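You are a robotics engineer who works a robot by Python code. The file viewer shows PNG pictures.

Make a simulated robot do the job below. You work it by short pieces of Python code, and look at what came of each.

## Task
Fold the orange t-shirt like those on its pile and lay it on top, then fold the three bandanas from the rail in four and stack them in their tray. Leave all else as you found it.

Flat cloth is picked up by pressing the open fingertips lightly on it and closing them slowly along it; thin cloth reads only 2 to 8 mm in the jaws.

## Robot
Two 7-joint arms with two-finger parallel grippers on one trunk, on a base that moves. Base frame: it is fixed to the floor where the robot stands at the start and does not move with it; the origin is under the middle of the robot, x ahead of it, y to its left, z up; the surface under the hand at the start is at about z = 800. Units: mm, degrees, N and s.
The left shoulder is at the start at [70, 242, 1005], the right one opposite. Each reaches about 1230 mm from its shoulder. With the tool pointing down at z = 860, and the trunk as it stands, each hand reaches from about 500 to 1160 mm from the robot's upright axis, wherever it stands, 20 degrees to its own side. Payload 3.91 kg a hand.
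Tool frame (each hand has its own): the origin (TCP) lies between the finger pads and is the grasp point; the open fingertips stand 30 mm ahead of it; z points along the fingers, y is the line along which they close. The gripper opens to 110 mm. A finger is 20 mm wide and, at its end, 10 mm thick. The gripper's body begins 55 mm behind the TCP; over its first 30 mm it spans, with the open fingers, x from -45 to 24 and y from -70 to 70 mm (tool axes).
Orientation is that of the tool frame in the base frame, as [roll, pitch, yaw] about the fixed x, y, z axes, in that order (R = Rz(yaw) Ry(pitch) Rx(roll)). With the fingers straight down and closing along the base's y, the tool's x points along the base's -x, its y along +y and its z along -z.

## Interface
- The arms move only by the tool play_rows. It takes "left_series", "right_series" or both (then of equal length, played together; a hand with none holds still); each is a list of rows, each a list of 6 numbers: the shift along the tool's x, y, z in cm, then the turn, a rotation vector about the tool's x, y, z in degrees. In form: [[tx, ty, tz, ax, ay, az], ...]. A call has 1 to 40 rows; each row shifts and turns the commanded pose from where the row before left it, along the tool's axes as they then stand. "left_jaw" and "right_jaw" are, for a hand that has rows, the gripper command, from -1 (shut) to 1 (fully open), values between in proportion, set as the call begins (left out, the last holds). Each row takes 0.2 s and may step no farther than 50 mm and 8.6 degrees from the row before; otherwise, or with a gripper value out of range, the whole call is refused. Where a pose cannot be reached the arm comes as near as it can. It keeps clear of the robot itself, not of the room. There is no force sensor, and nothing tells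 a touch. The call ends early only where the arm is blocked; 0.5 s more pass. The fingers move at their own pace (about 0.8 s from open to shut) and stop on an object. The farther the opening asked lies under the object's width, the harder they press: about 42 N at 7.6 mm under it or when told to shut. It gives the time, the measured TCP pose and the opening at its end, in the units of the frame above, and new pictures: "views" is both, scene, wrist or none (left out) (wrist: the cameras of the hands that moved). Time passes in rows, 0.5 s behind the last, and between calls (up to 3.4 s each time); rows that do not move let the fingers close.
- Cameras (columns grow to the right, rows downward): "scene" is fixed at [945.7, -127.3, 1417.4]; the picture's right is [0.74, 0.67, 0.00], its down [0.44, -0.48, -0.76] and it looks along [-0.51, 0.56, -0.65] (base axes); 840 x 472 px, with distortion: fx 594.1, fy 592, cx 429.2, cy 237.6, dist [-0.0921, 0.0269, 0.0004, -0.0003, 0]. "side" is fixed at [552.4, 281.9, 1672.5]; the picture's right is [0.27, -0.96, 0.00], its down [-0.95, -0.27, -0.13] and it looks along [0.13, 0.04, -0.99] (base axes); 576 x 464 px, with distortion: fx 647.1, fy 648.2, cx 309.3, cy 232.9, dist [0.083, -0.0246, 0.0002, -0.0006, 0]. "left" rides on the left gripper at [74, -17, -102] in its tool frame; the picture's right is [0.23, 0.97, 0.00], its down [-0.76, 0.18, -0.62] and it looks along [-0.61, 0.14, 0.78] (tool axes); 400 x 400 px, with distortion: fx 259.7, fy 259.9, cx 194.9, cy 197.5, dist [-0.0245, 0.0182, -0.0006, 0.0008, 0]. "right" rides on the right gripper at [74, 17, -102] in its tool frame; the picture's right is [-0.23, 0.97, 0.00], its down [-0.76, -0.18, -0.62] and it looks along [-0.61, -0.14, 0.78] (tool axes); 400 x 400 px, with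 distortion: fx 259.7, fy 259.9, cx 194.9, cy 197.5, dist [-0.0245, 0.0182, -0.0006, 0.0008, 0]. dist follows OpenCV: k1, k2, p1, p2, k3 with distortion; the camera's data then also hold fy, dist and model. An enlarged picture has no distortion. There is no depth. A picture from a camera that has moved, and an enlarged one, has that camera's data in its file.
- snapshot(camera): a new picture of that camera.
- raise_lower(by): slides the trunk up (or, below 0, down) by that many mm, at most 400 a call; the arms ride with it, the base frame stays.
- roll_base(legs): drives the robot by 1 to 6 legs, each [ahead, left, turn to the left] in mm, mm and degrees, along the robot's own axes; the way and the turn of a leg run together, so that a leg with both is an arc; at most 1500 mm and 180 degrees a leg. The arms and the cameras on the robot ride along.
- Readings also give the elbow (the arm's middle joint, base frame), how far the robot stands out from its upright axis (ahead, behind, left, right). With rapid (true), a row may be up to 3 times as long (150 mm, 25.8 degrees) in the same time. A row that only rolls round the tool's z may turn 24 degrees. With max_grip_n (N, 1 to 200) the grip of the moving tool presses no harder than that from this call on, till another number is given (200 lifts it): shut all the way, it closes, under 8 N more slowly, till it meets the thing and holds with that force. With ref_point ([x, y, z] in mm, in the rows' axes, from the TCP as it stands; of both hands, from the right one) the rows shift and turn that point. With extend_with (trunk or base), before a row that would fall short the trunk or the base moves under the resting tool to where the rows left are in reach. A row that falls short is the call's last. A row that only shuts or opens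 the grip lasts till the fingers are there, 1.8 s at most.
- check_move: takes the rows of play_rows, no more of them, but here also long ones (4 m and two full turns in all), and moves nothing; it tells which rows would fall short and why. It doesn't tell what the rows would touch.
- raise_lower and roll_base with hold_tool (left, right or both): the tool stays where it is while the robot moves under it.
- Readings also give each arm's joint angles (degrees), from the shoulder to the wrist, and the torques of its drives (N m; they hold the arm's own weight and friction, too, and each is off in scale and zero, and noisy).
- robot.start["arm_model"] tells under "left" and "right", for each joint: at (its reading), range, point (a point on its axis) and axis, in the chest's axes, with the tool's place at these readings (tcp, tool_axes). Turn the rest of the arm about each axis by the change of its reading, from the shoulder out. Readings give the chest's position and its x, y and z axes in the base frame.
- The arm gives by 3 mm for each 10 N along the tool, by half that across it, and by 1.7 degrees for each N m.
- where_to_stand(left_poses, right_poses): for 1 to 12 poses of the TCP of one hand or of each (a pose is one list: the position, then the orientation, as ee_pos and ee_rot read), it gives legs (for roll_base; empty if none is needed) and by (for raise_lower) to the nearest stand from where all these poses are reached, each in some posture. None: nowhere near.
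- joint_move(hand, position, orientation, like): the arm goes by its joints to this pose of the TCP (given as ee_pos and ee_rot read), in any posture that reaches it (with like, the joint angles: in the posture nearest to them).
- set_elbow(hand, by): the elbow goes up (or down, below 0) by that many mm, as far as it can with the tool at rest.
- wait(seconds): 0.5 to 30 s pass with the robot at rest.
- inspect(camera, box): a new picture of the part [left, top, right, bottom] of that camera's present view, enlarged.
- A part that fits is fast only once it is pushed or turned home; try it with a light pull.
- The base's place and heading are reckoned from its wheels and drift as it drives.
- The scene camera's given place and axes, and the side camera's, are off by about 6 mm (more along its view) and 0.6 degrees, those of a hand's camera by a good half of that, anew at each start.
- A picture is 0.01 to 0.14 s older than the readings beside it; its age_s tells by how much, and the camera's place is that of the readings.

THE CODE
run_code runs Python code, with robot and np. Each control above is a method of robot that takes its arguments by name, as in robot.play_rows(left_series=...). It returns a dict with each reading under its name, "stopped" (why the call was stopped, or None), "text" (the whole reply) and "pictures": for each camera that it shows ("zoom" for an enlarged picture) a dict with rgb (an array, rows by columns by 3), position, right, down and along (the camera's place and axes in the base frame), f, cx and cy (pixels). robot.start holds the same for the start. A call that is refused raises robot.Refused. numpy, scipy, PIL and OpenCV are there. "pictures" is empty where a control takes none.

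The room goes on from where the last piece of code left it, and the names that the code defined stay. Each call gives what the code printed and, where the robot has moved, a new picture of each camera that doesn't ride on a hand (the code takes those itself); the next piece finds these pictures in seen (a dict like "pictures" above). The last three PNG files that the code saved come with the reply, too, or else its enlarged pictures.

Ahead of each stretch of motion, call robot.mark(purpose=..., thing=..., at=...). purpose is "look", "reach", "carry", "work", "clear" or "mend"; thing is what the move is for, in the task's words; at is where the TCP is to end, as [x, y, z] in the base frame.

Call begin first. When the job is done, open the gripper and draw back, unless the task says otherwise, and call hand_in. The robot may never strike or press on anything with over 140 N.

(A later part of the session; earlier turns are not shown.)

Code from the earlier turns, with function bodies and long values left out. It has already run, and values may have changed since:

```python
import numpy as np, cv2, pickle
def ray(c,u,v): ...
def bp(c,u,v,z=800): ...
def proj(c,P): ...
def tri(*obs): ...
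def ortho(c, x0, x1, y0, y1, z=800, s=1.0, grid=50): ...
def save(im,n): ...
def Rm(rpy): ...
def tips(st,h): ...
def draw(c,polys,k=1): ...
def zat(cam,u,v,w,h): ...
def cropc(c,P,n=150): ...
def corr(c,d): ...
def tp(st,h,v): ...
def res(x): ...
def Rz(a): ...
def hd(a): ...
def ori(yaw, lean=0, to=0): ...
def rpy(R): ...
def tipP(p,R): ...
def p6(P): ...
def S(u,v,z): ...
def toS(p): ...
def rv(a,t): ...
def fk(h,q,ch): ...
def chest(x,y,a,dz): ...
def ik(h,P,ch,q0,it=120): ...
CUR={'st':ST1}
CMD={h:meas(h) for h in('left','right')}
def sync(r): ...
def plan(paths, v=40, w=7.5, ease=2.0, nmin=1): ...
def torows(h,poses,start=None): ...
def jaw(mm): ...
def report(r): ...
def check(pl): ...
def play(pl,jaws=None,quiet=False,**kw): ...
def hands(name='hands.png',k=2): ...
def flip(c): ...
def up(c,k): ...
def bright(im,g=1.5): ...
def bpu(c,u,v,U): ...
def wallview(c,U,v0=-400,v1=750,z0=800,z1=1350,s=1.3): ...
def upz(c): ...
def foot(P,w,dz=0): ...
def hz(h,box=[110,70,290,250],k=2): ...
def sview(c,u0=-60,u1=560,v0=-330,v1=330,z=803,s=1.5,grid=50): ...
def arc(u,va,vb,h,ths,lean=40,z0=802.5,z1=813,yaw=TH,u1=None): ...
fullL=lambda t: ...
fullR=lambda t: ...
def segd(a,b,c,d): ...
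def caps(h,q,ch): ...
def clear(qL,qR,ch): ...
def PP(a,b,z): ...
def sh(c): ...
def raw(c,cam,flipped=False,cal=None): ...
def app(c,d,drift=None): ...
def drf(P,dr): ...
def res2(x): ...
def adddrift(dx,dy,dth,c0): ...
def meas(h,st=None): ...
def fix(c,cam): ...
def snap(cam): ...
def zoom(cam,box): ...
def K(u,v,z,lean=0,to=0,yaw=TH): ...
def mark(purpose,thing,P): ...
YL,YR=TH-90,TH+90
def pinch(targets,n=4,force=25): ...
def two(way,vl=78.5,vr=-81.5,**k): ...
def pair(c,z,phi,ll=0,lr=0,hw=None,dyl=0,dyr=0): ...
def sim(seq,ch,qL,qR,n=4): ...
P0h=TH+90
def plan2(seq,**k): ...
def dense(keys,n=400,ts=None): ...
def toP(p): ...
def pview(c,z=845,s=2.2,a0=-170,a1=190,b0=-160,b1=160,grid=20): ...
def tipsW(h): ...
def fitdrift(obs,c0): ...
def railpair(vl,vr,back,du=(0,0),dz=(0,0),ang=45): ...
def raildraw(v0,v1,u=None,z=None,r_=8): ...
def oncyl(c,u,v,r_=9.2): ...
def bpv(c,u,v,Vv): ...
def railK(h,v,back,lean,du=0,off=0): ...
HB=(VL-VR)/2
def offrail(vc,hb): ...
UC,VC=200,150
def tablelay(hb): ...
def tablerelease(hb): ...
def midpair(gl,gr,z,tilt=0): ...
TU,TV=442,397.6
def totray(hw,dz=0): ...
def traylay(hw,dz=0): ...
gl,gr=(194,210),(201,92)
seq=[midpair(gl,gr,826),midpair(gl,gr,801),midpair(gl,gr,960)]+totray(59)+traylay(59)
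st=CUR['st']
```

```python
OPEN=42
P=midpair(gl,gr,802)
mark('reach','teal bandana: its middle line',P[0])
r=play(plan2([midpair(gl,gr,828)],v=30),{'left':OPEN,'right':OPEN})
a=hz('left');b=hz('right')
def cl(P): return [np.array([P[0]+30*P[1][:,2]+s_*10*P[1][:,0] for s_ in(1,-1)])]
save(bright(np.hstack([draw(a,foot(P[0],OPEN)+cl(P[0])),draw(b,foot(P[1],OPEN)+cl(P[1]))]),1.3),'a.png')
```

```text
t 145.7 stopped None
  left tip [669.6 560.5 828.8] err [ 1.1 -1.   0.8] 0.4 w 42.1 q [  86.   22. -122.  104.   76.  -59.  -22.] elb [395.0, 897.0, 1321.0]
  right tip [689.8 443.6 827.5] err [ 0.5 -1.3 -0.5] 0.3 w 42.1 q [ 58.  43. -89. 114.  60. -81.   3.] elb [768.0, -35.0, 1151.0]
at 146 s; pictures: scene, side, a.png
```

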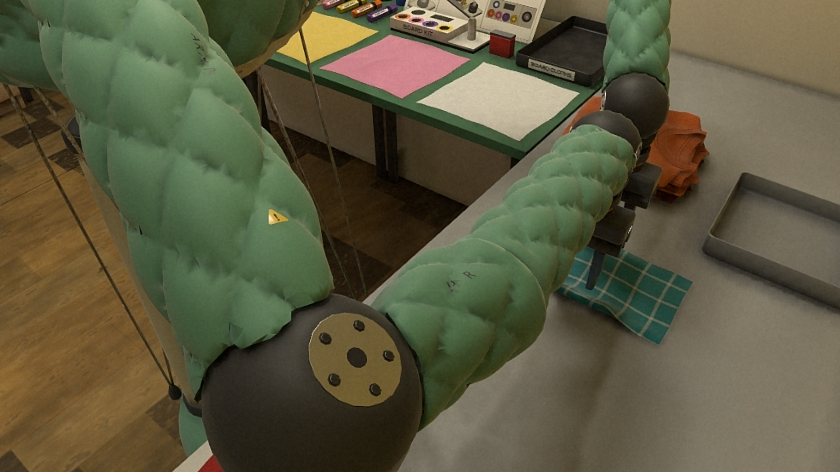

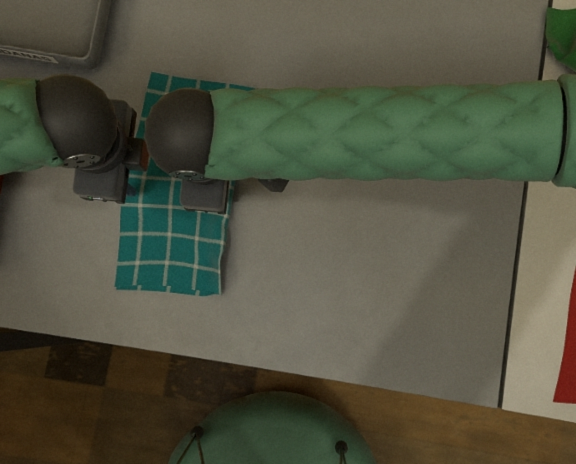

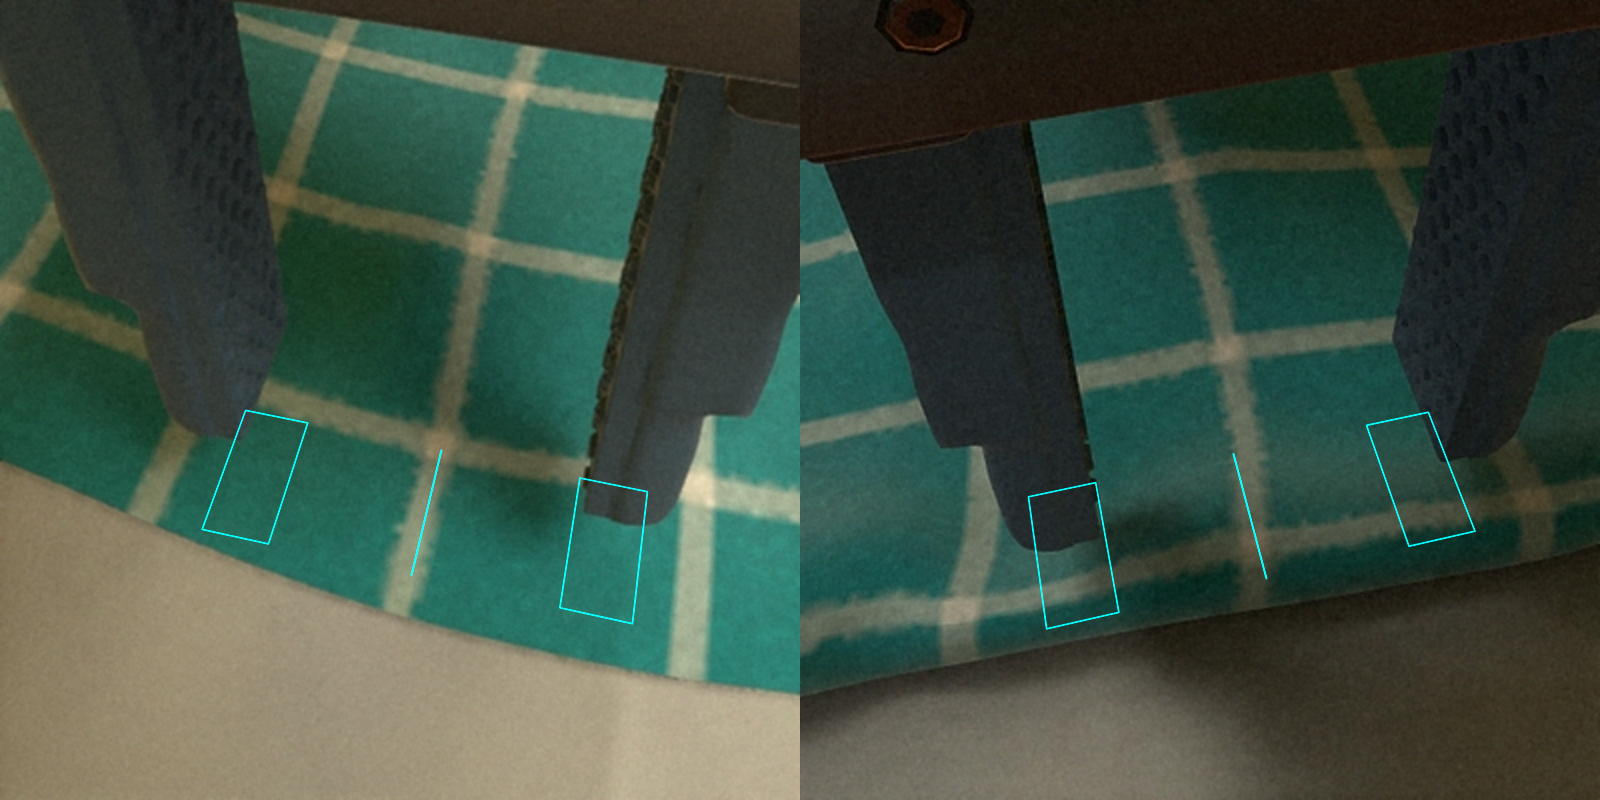

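```python
r=play(plan2([midpair(gl,gr,800.6)],v=10,ease=1.5))
def pinch0(force=25):
    play({h:[CMD[h]] for h in CMD},{h:0 for h in CMD},max_grip_n=7.5)
    return play({h:[CMD[h]] for h in CMD},{h:0 for h in CMD},max_grip_n=force)
r=pinch0()
a=hz('left');b=hz('right');save(bright(np.hstack([a['rgb'],b['rgb']]),1.4),'a.png')
```

```text
t 147.1 stopped None
  left tip [669.3 560.3 801.7] err [ 0.8 -1.2  1.1] 0.4 w 42.1 q [  84.   21. -122.  102.   75.  -58.  -22.] elb [397.0, 892.0, 1302.0]
  right tip [690.2 443.8 801.7] err [ 0.9 -1.1  1.1] 0.3 w 42.1 q [ 58.  42. -91. 112.  58. -79.   2.] elb [765.0, -31.0, 1143.0]
t 150.9 stopped None
  left tip [669.1 560.1 801.6] err [ 0.6 -1.2  1. ] 0.2 w 2.3 q [  84.   21. -122.  102.   75.  -58.  -22.] elb [396.0, 893.0, 1301.0]
  right tip [690.  444.  801.8] err [ 0.7 -0.9  1.2] 0.3 w 10.5 q [ 57.  42. -90. 112.  58. -79.   3.] elb [765.0, -30.0, 1142.0]
t 151.6 stopped None
  left tip [669.2 560.1 801.6] err [ 0.7 -1.2  1. ] 0.3 w 2.0 q [  84.   21. -122.  102.   75.  -58.  -22.] elb [396.0, 893.0, 1300.0]
  right tip [690.  444.  801.9] err [ 0.6 -1.   1.3] 0.4 w 9.0 q [ 57.  42. -90. 112.  58. -79.   3.] elb [765.0, -32.0, 1142.0]
at 152 s; pictures: scene, side, a.png
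```

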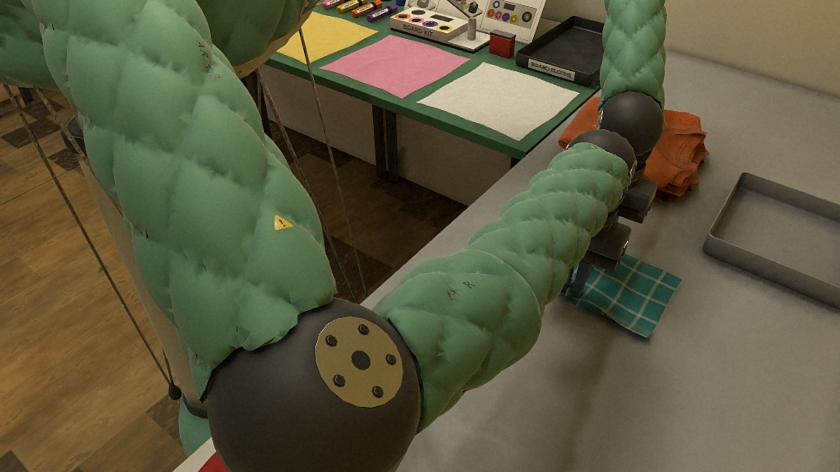

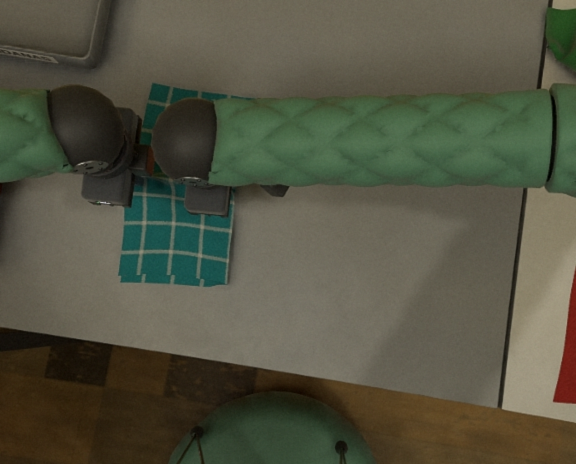

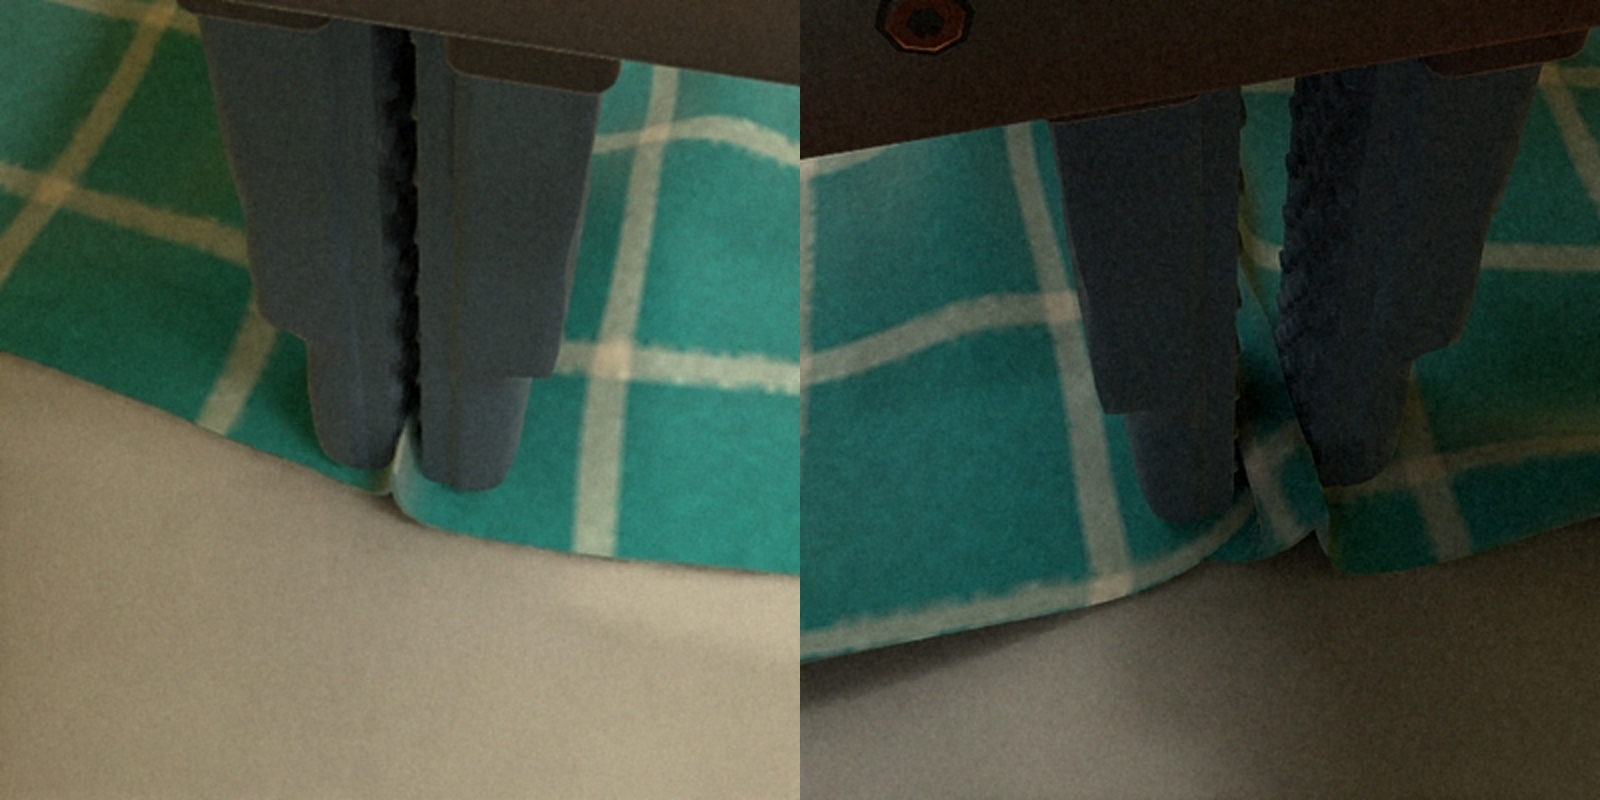

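```python
mark('work','teal bandana: lift by the middle to fold it in four',midpair(gl,gr,965)[0])
pl=plan2([midpair(gl,gr,880),midpair((200,212),(203,94),965)],v=28)
for h in pl: pl[h]=[CMD[h]]+pl[h]
r=play(pl,{'left':0,'right':0},max_grip_n=40)
a=hz('left',[90,0,340,250]);b=hz('right',[60,0,310,250]);save(bright(np.hstack([a['rgb'],b['rgb']]),1.4),'a.png')
save(zoom('scene',[520,130,740,330])['rgb'],'b.png')
```

```text
t 154.5 stopped None
  left tip [675.2 562.8 964.9] err [ 0.9 -1.2 -0.1] 0.3 w 2.0 q [  96.   24. -118.  111.   86.  -64.  -25.] elb [376.0, 915.0, 1410.0]
  right tip [691.2 446.  965.1] err [ 0.1 -1.2  0.1] 0.4 w 5.1 q [ 66.  45. -84. 122.  69. -89.   8.] elb [791.0, -38.0, 1211.0]
at 155 s; pictures: scene, side, a.png, b.png
```

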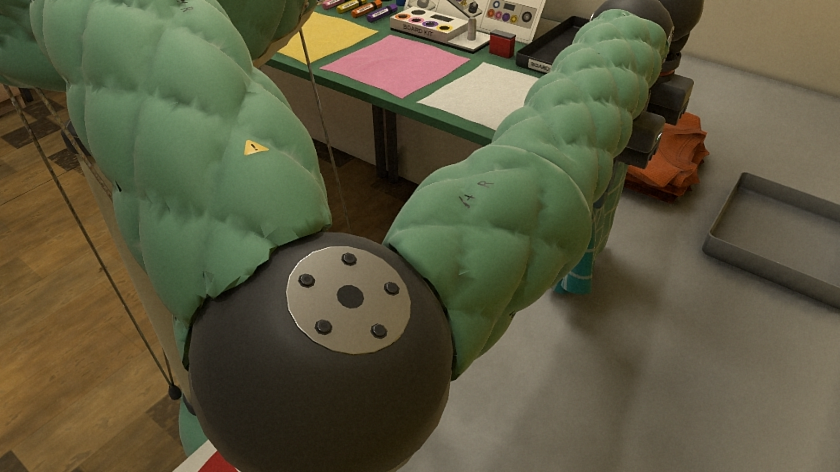

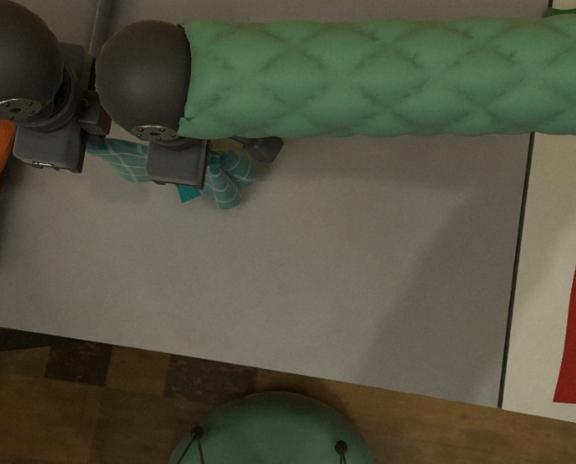

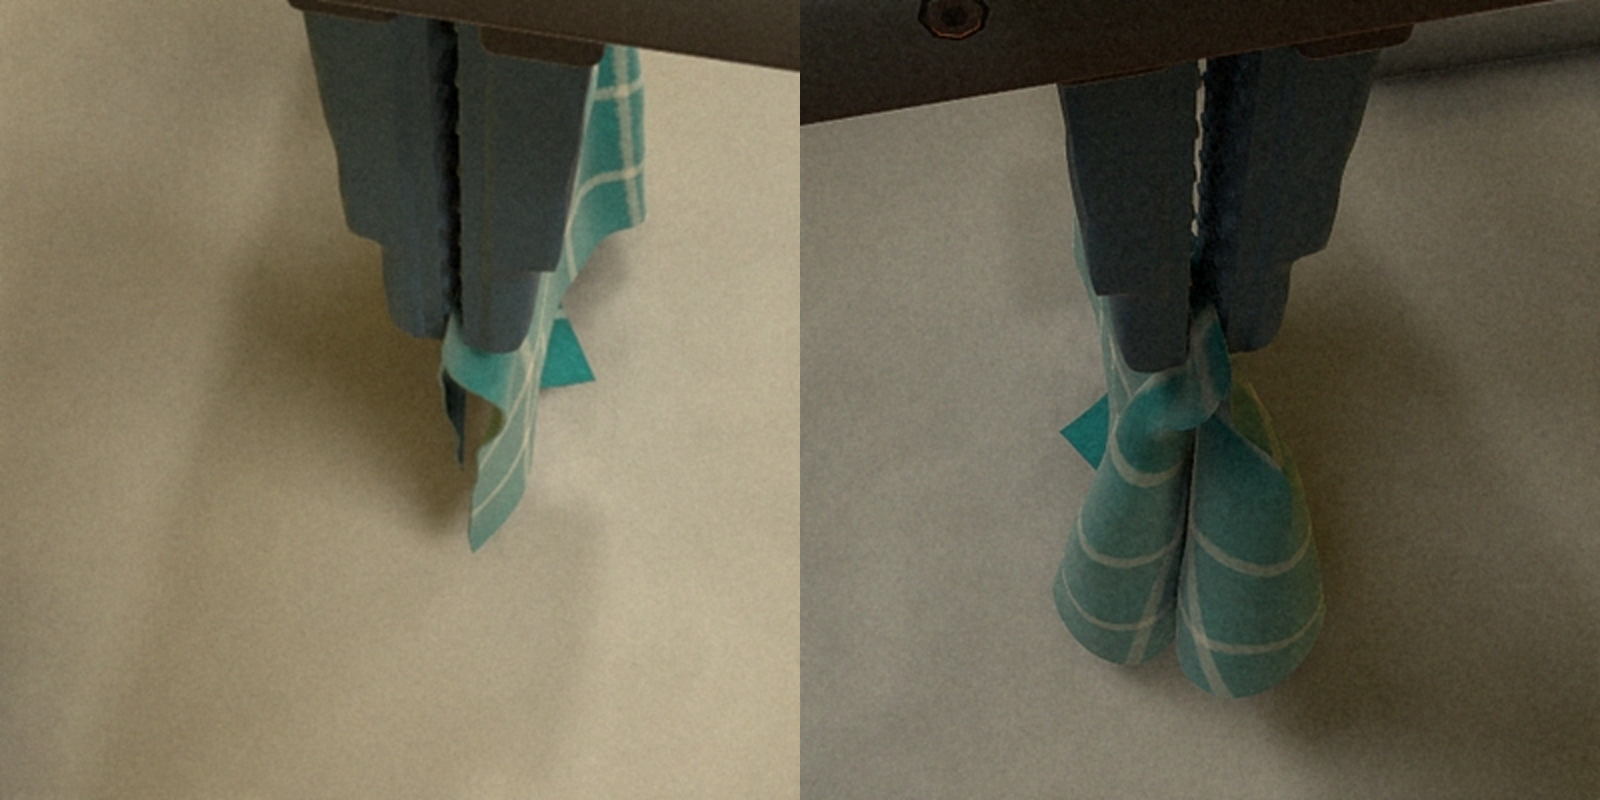

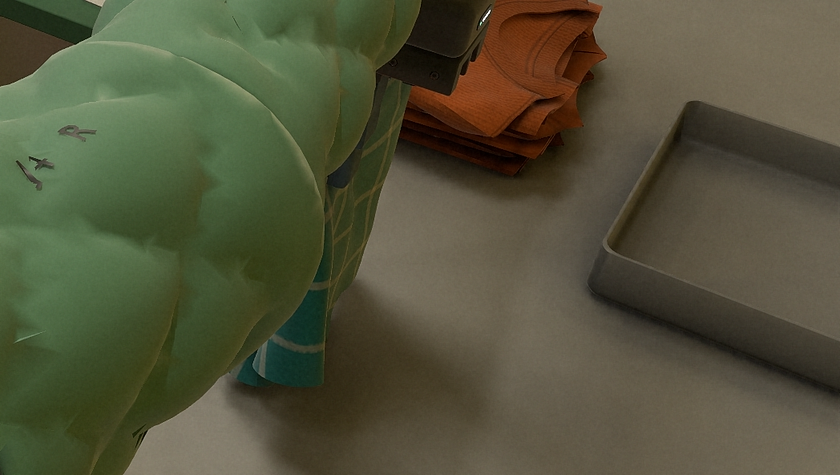

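```python
mark('mend','teal bandana: let it hang open',K(200,-50,1145,0,0,YL))
pl=plan({'right':[K(203,70,995,0,0,YR),K(200,-90,1040,0,0,YR),K(200,-290,1020,0,0,YR)],
         'left':[K(200,212,985,0,0,YL),K(200,130,1095,0,0,YL),K(200,-50,1145,0,0,YL)]},v=38,ease=3)
for h in pl: pl[h]=[CMD[h]]*2+pl[h]
c=check(pl)
if 'every row' in c['text']:
    r=play(pl,{'right':40})
    hands('b.png')
    save(zoom('scene',[420,60,840,400])['rgb'],'a.png')
```

```text
16 rows: every row is in reach
t 158.8 stopped None
  left tip [ 707.   302.4 1145. ] err [ 1.8 -1.3 -0. ] 0.1 w 2.0 q [ 105.    3. -104.  107.  101.  -74.  -12.] elb [496.0, 752.0, 1504.0]
  right tip [ 734.4   64.4 1018.7] err [ 1.  -1.  -1.3] 0.3 w 40.2 q [ 64.  92. -83. 136.  76. -76. -22.] elb [574.0, -385.0, 1370.0]
at 160 s; pictures: scene, side, b.png, a.png
```

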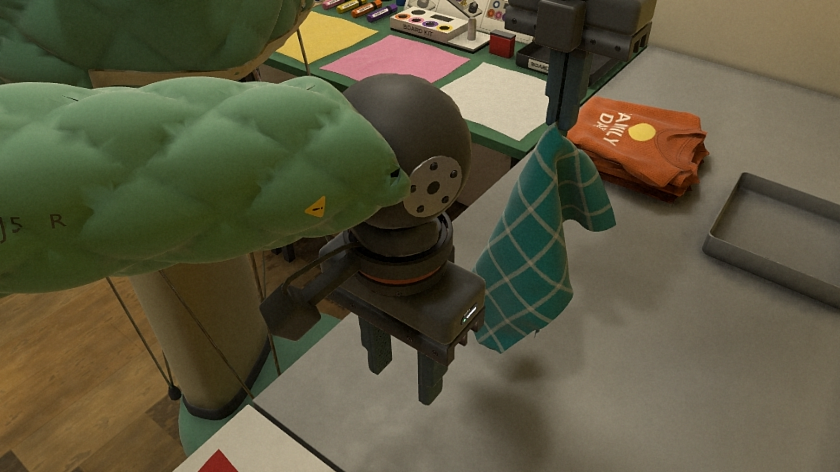

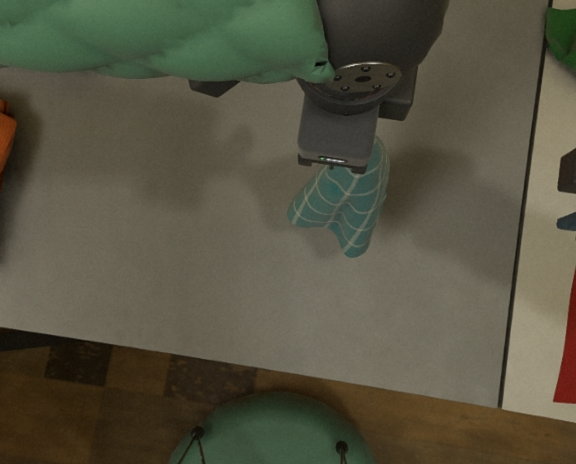

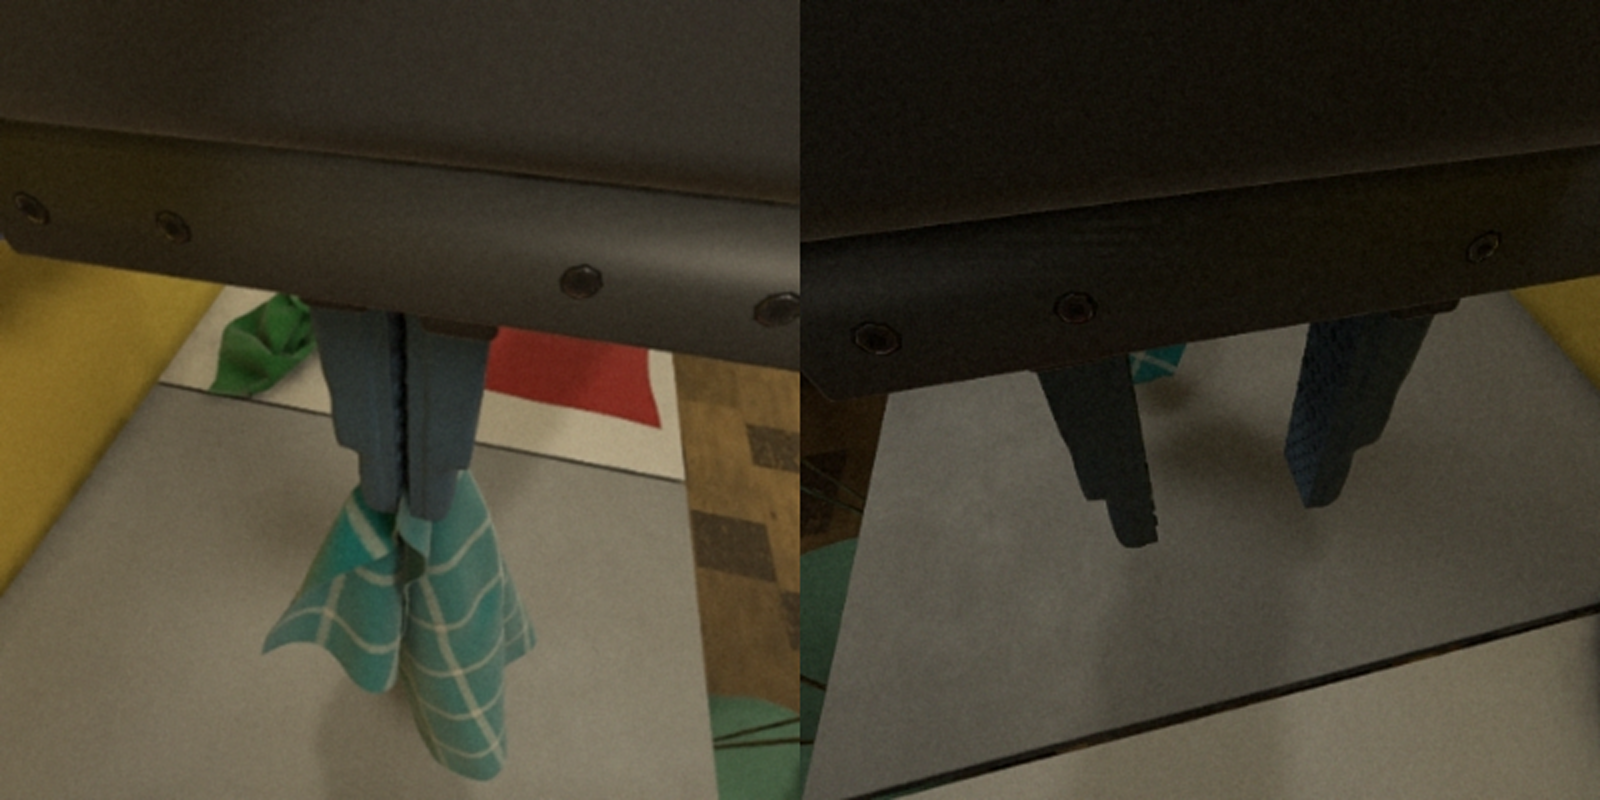

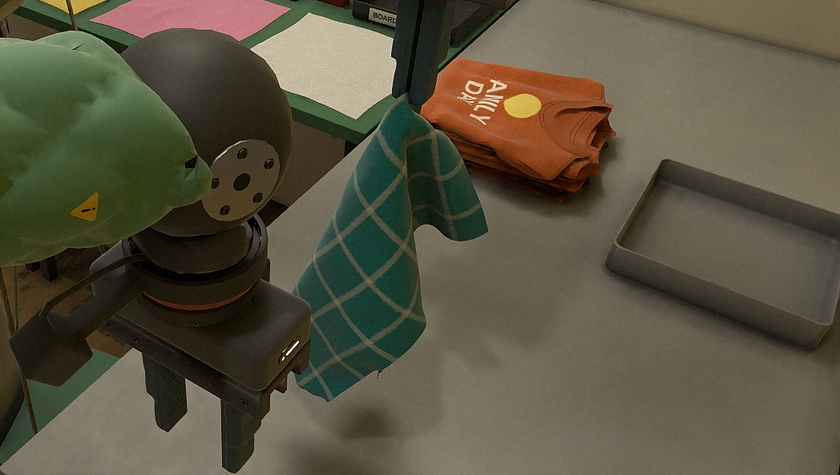

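```python
sc=snap('scene');sd=snap('side')
save(cv2.resize(sc['rgb'],None,fx=1.6,fy=1.6,interpolation=cv2.INTER_CUBIC),'a.png')
save(cv2.resize(sd['rgb'],None,fx=2,fy=2,interpolation=cv2.INTER_CUBIC),'b.png')
hands('c.png')
print(toS(CMD['left'][0]),toS(CMD['right'][0]))
print(CUR['st']['text'])
```

```text
[ 200.  -50. 1175.] [ 200. -290. 1050.]
t: 158.8
left_ee_pos: [708.0, 312.0, 1175.0]
left_ee_rot: [179.9, 0.0, 97.6]
left_gripper_width: 2.0
left_joint angles: [105.0, 3.0, -103.7, 106.8, 100.6, -73.5, -12.3]
left_joint torques: [30.41, 0.16, 22.71, -3.79, -0.2, -0.12, -0.41]
left_elbow: [496.0, 752.0, 1504.0]
right_ee_pos: [738.8, 74.4, 1048.7]
right_ee_rot: [-179.9, 0.0, -82.2]
right_gripper_width: 40.2
right_joint angles: [64.1, 92.3, -82.7, 136.0, 76.4, -76.3, -21.8]
right_joint torques: [9.16, 18.84, 18.36, 2.45, 0.42, -0.16, -0.17]
right_elbow: [574.0, -385.0, 1370.0]
left joints allow a turn about the tool's z of: [160.0, -210.0]
right joints allow a turn about the tool's z of: [190.0, -150.0]
trunk travel left (down, up): [-817.0, 123.0]
robot x, y, heading: [102.9, 249.1, 30.6]
stands out: [690.0, 270.0, 310.0, 880.0]
chest position: [114.3, 246.3, 1371.8]
chest axes: [[0.8614, 0.5078, -0.0073], [-0.5078, 0.8615, 0.0052], [0.009, -0.0008, 1.0]]
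at 164 s; pictures: a.png, b.png, c.png
```

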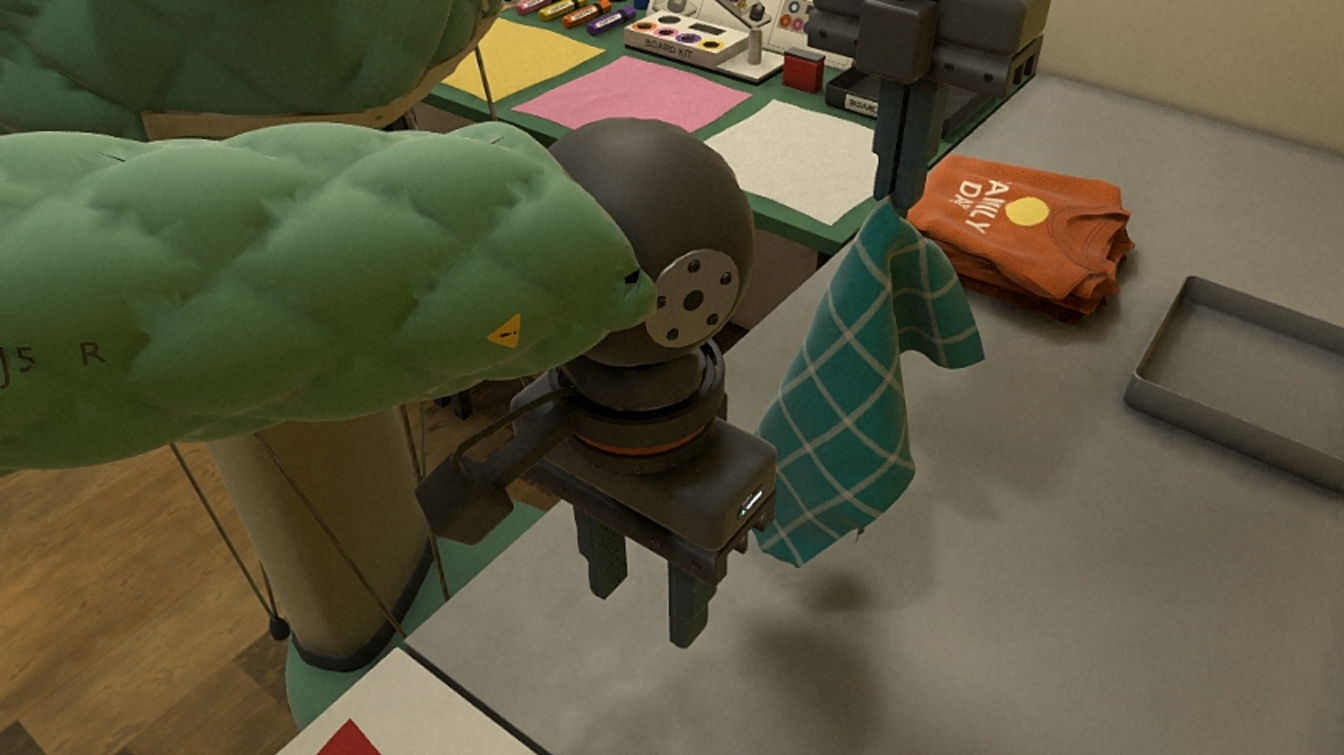

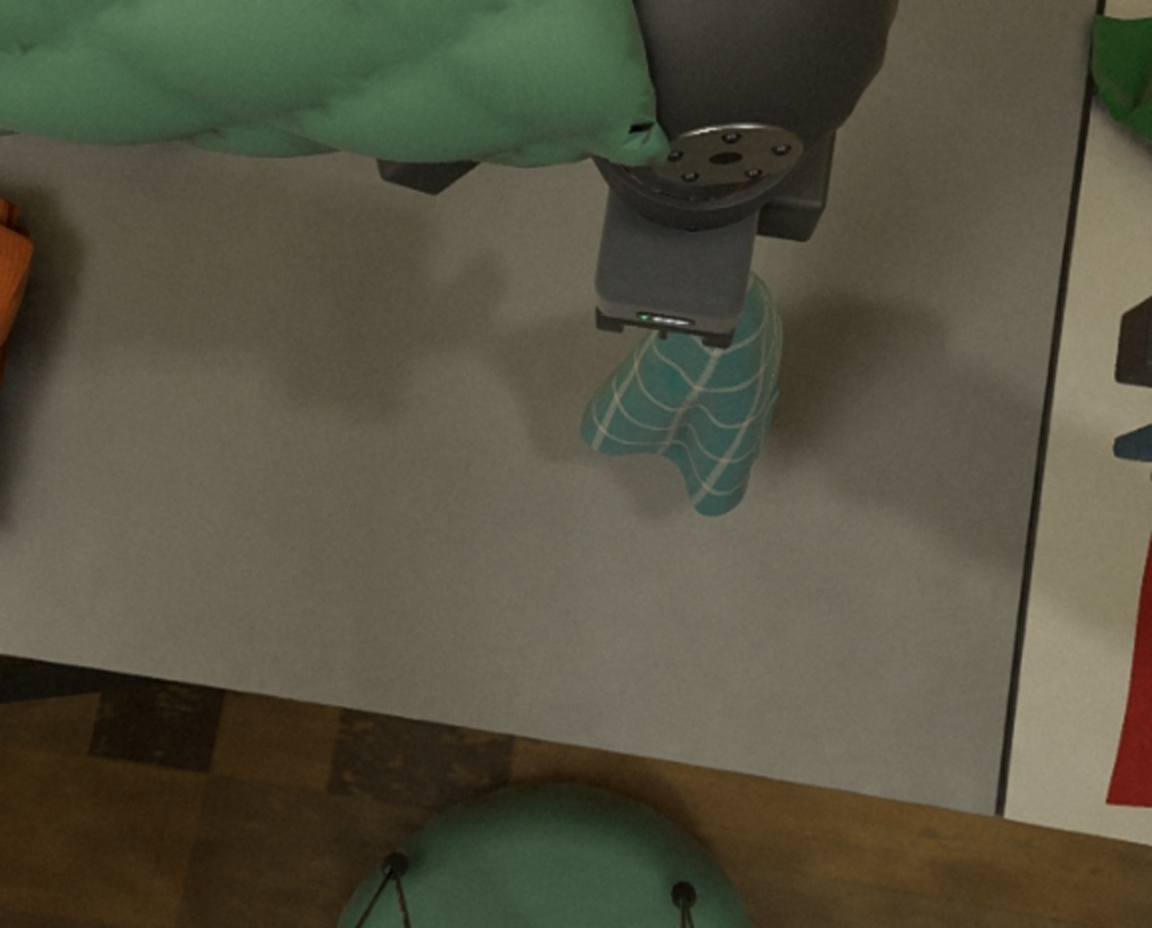

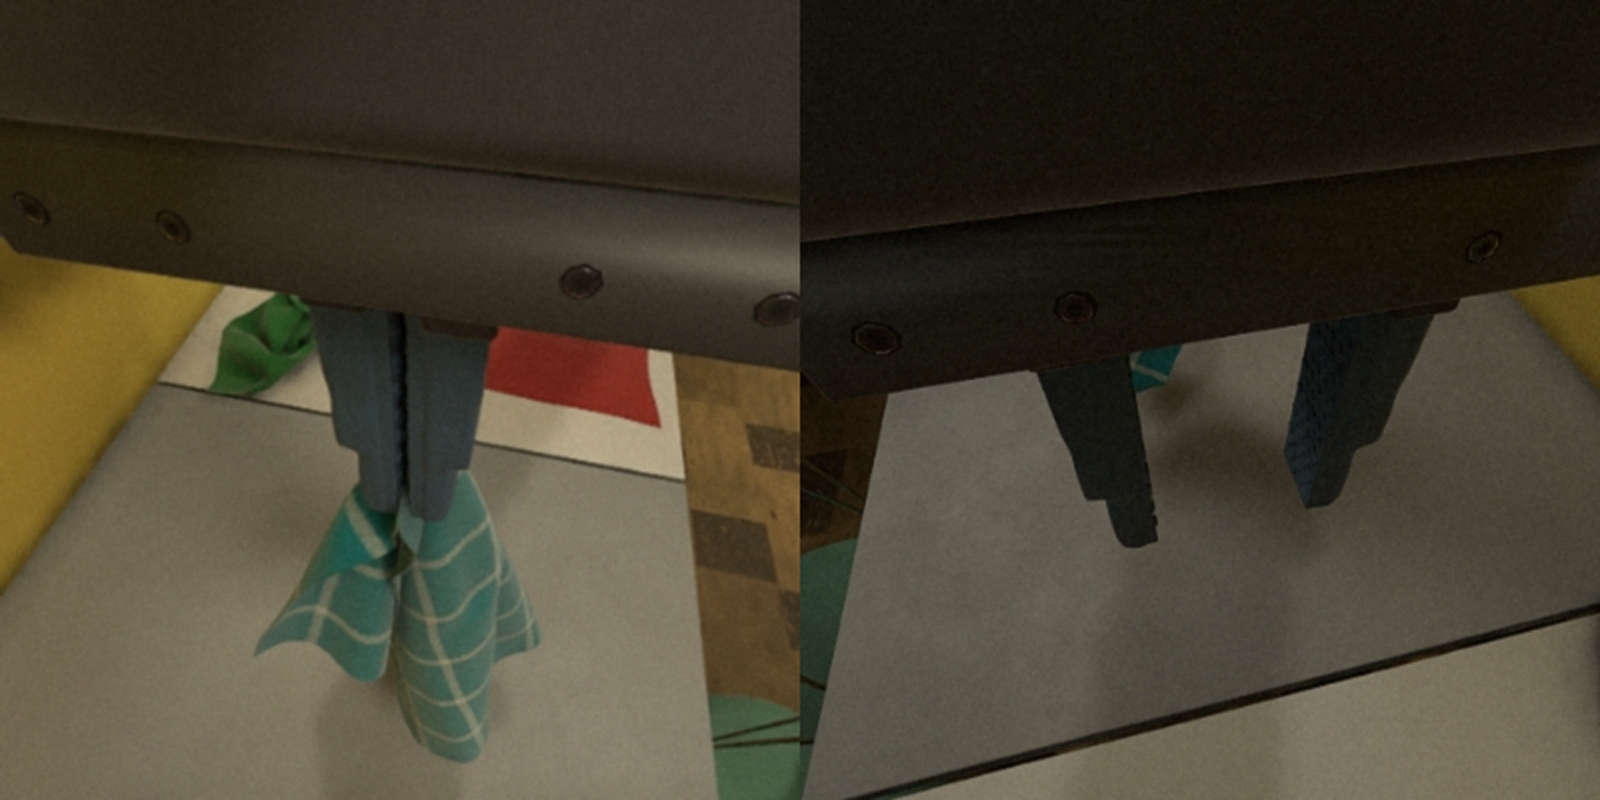

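```python
z1=zoom('scene',[430,100,700,370]);z2=zoom('side',[270,120,420,270]);z3=hz('left',[130,10,290,170],1)
print(z1['rgb'].shape,z2['rgb'].shape,z3['rgb'].shape)
save(bright(up(z1,2)['rgb']),'a.png');save(bright(up(z2,2)['rgb']),'b.png');save(bright(up(z3,2)['rgb']),'c.png')
```

```text
(475, 840, 3) (461, 576, 3) (400, 400, 3)
at 164 s; pictures: a.png, b.png, c.png
```

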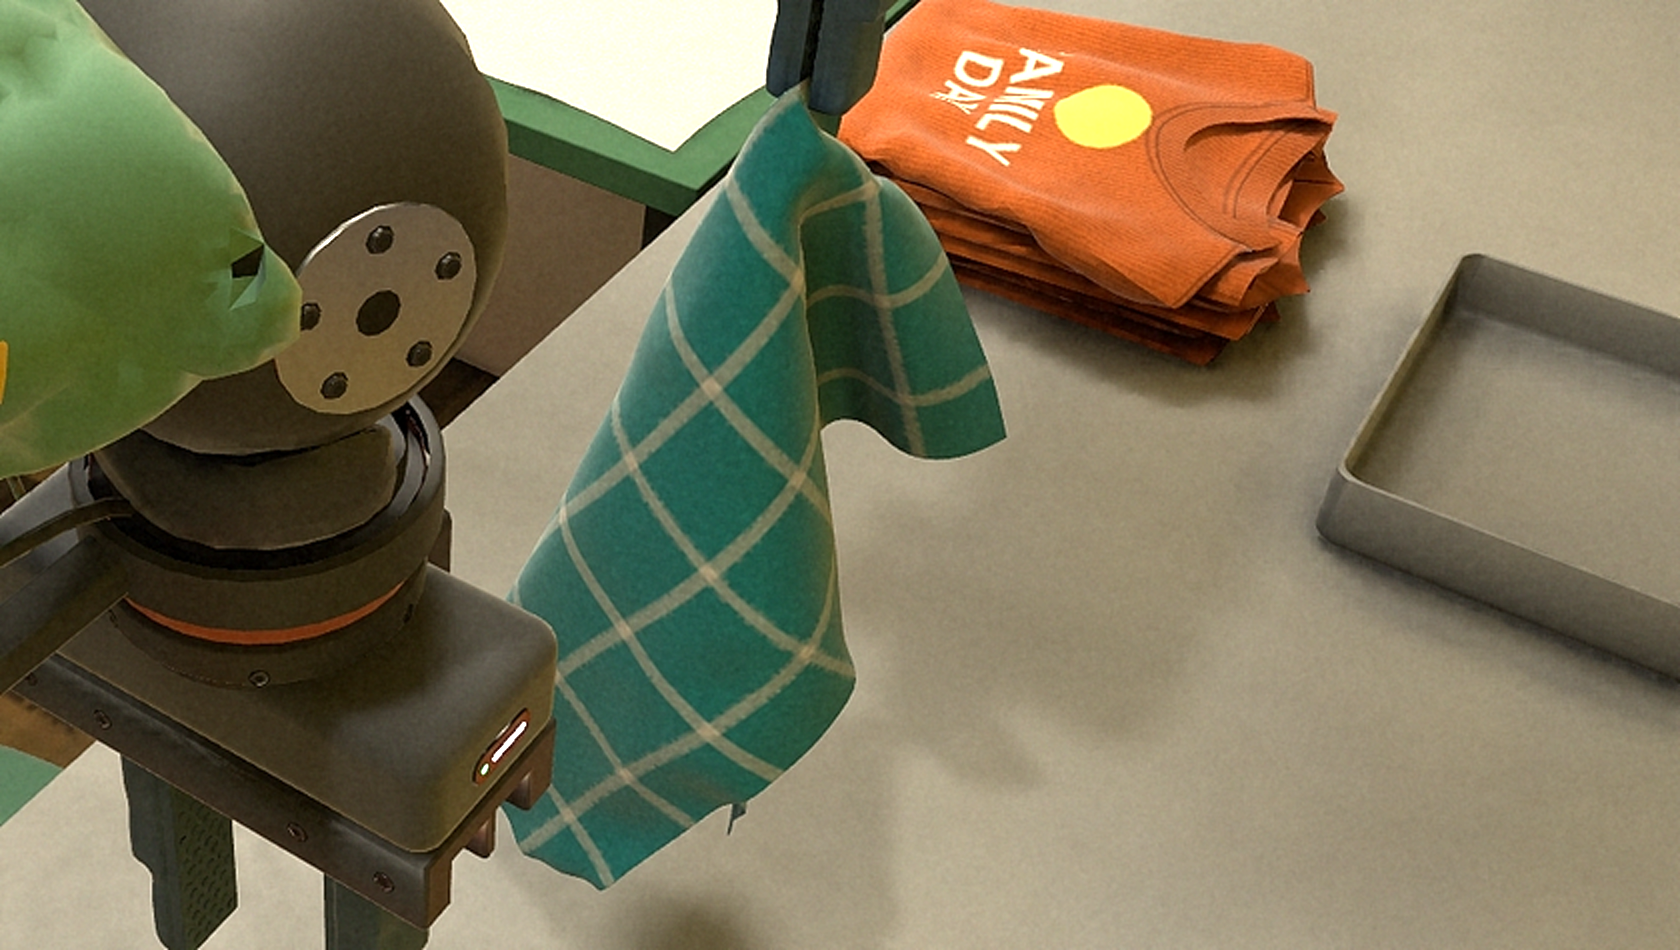

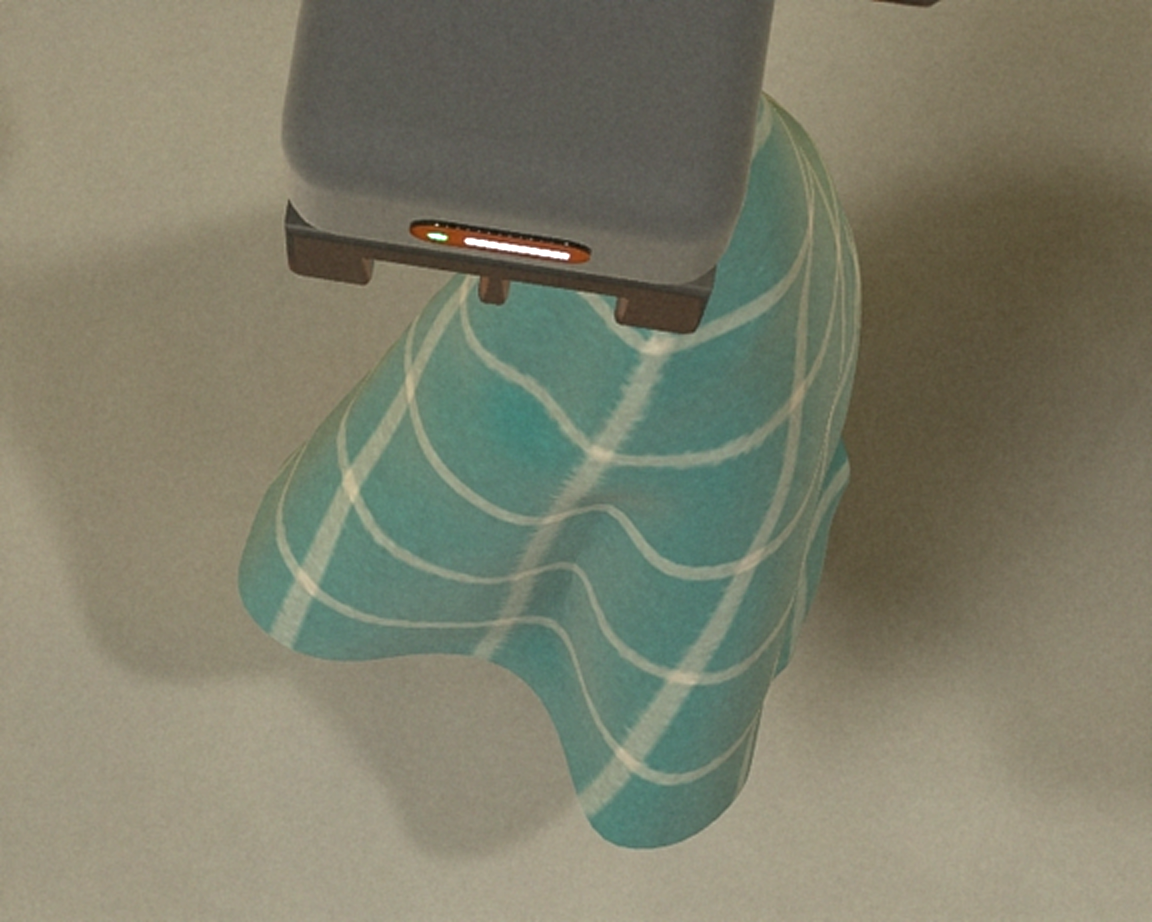

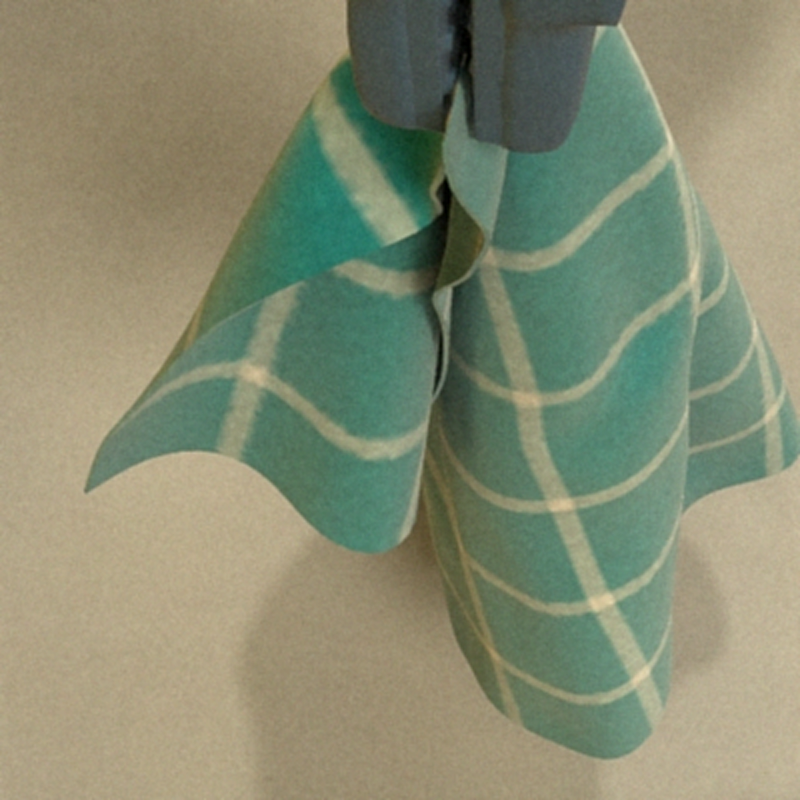

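```python
keys=[K(205,-44,1105,yaw=YL),K(238,-4,1035,yaw=YL-4),K(290,58,938,yaw=YL-18),K(340,118,855,yaw=YL-33),K(372,156,818,yaw=YL-40)]
pl=plan({'left':keys},v=30)
c=check(pl)
if 'every row' in c['text']:
    mark('mend','teal bandana',keys[-1])
    play(pl)
    sd=snap('side');sc=snap('scene')
    save(bright(sview(sd,40,480,-200,260,803,2)),'a.png');save(bright(sview(sc,40,480,-200,260,803,2)),'b.png')
```

```text
17 rows: every row is in reach
t 167.3 stopped None
  left tip [852.3 528.  818. ] err [ 0.6 -0.6  0. ] 0.4 w 2.0 q [  83.    7. -118.   76.   90.  -60.  -82.] elb [484.0, 790.0, 1291.0]
  right tip [ 734.6   63.8 1018.6] err [ 1.2 -1.6 -1.4] 0.3 w 40.2 q [ 65.  92. -83. 136.  76. -76. -22.] elb [573.0, -386.0, 1370.0]
at 167 s; pictures: scene, side, a.png, b.png
```

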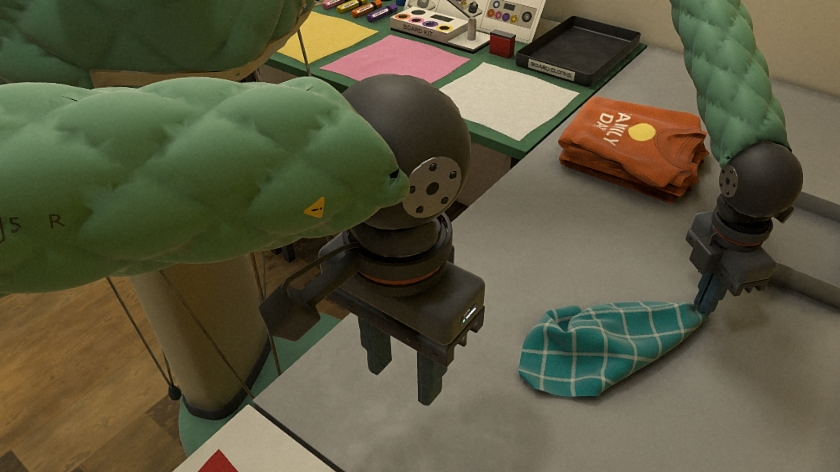

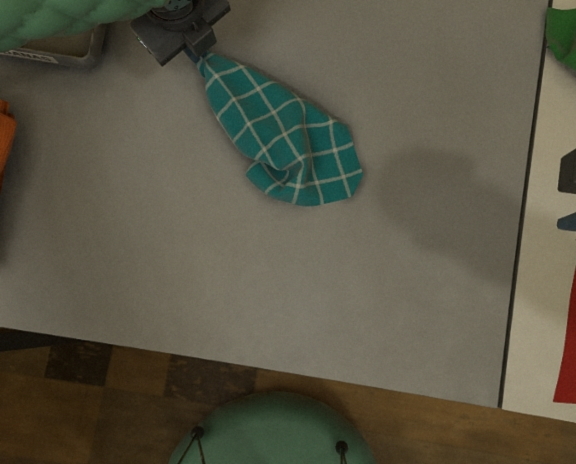

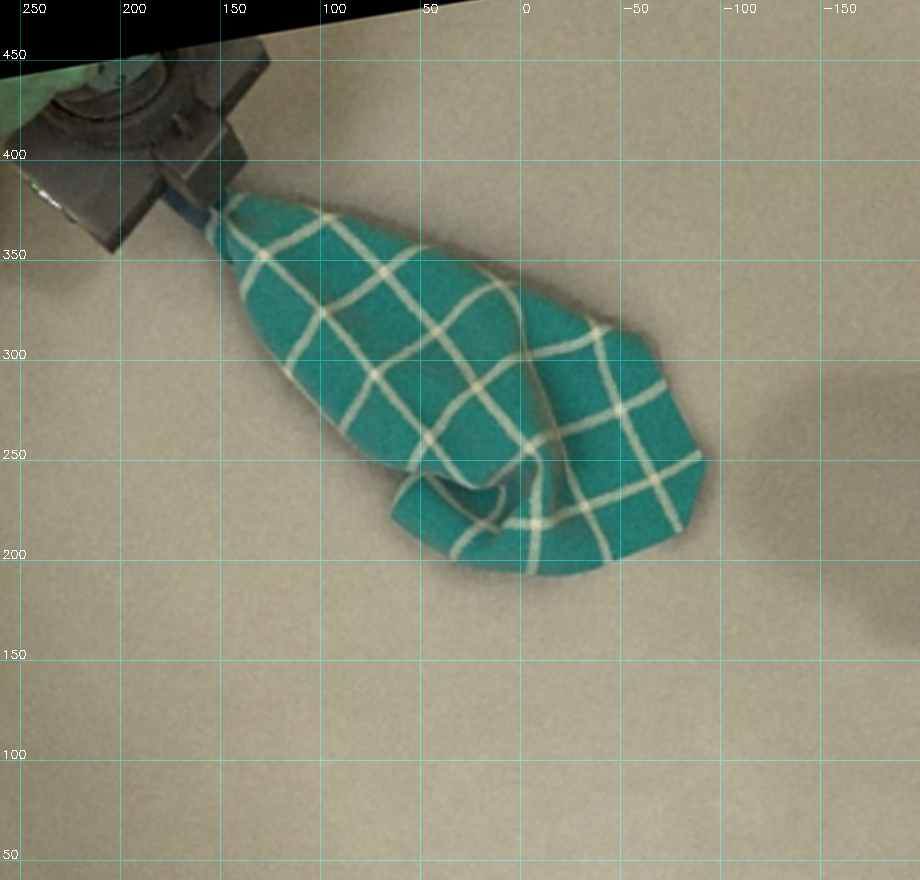

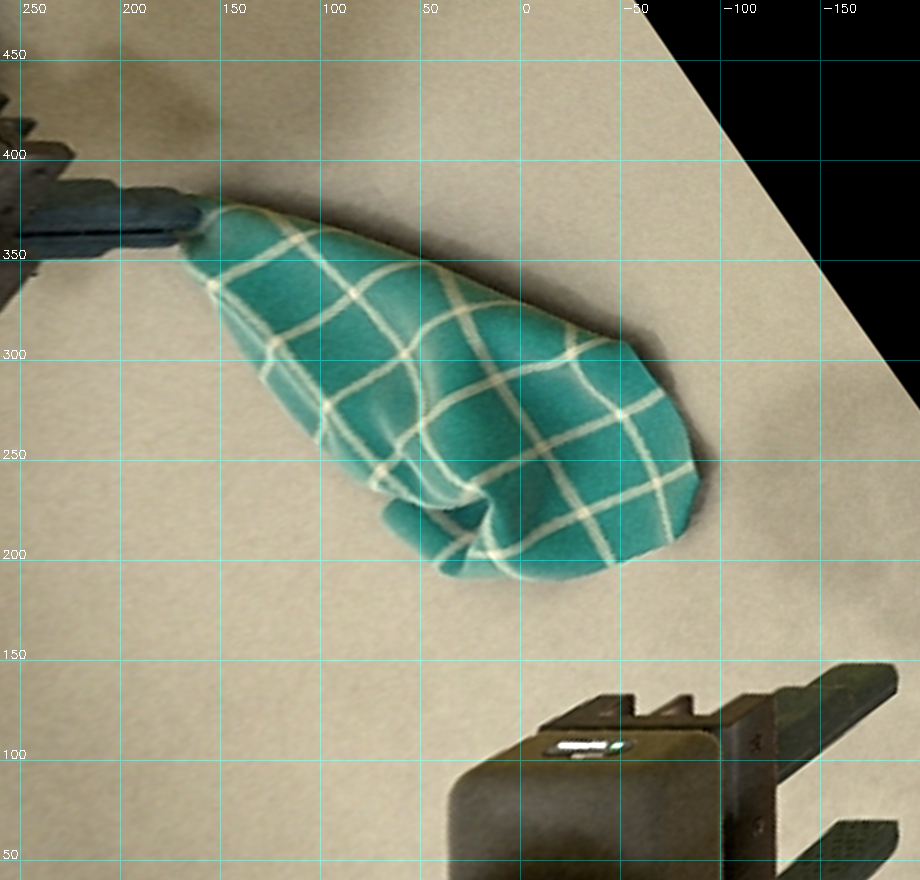

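```python
z1=zoom('scene',[505,285,725,410]);z2=zoom('side',[185,45,385,215])
save(bright(up(z1,2)['rgb']),'a.png');save(bright(up(z2,2)['rgb']),'b.png')
z3=zoom('scene',[505,295,625,400]);save(bright(up(z3,2)['rgb']),'c.png')
```

```text
at 167 s; pictures: a.png, b.png, c.png
```

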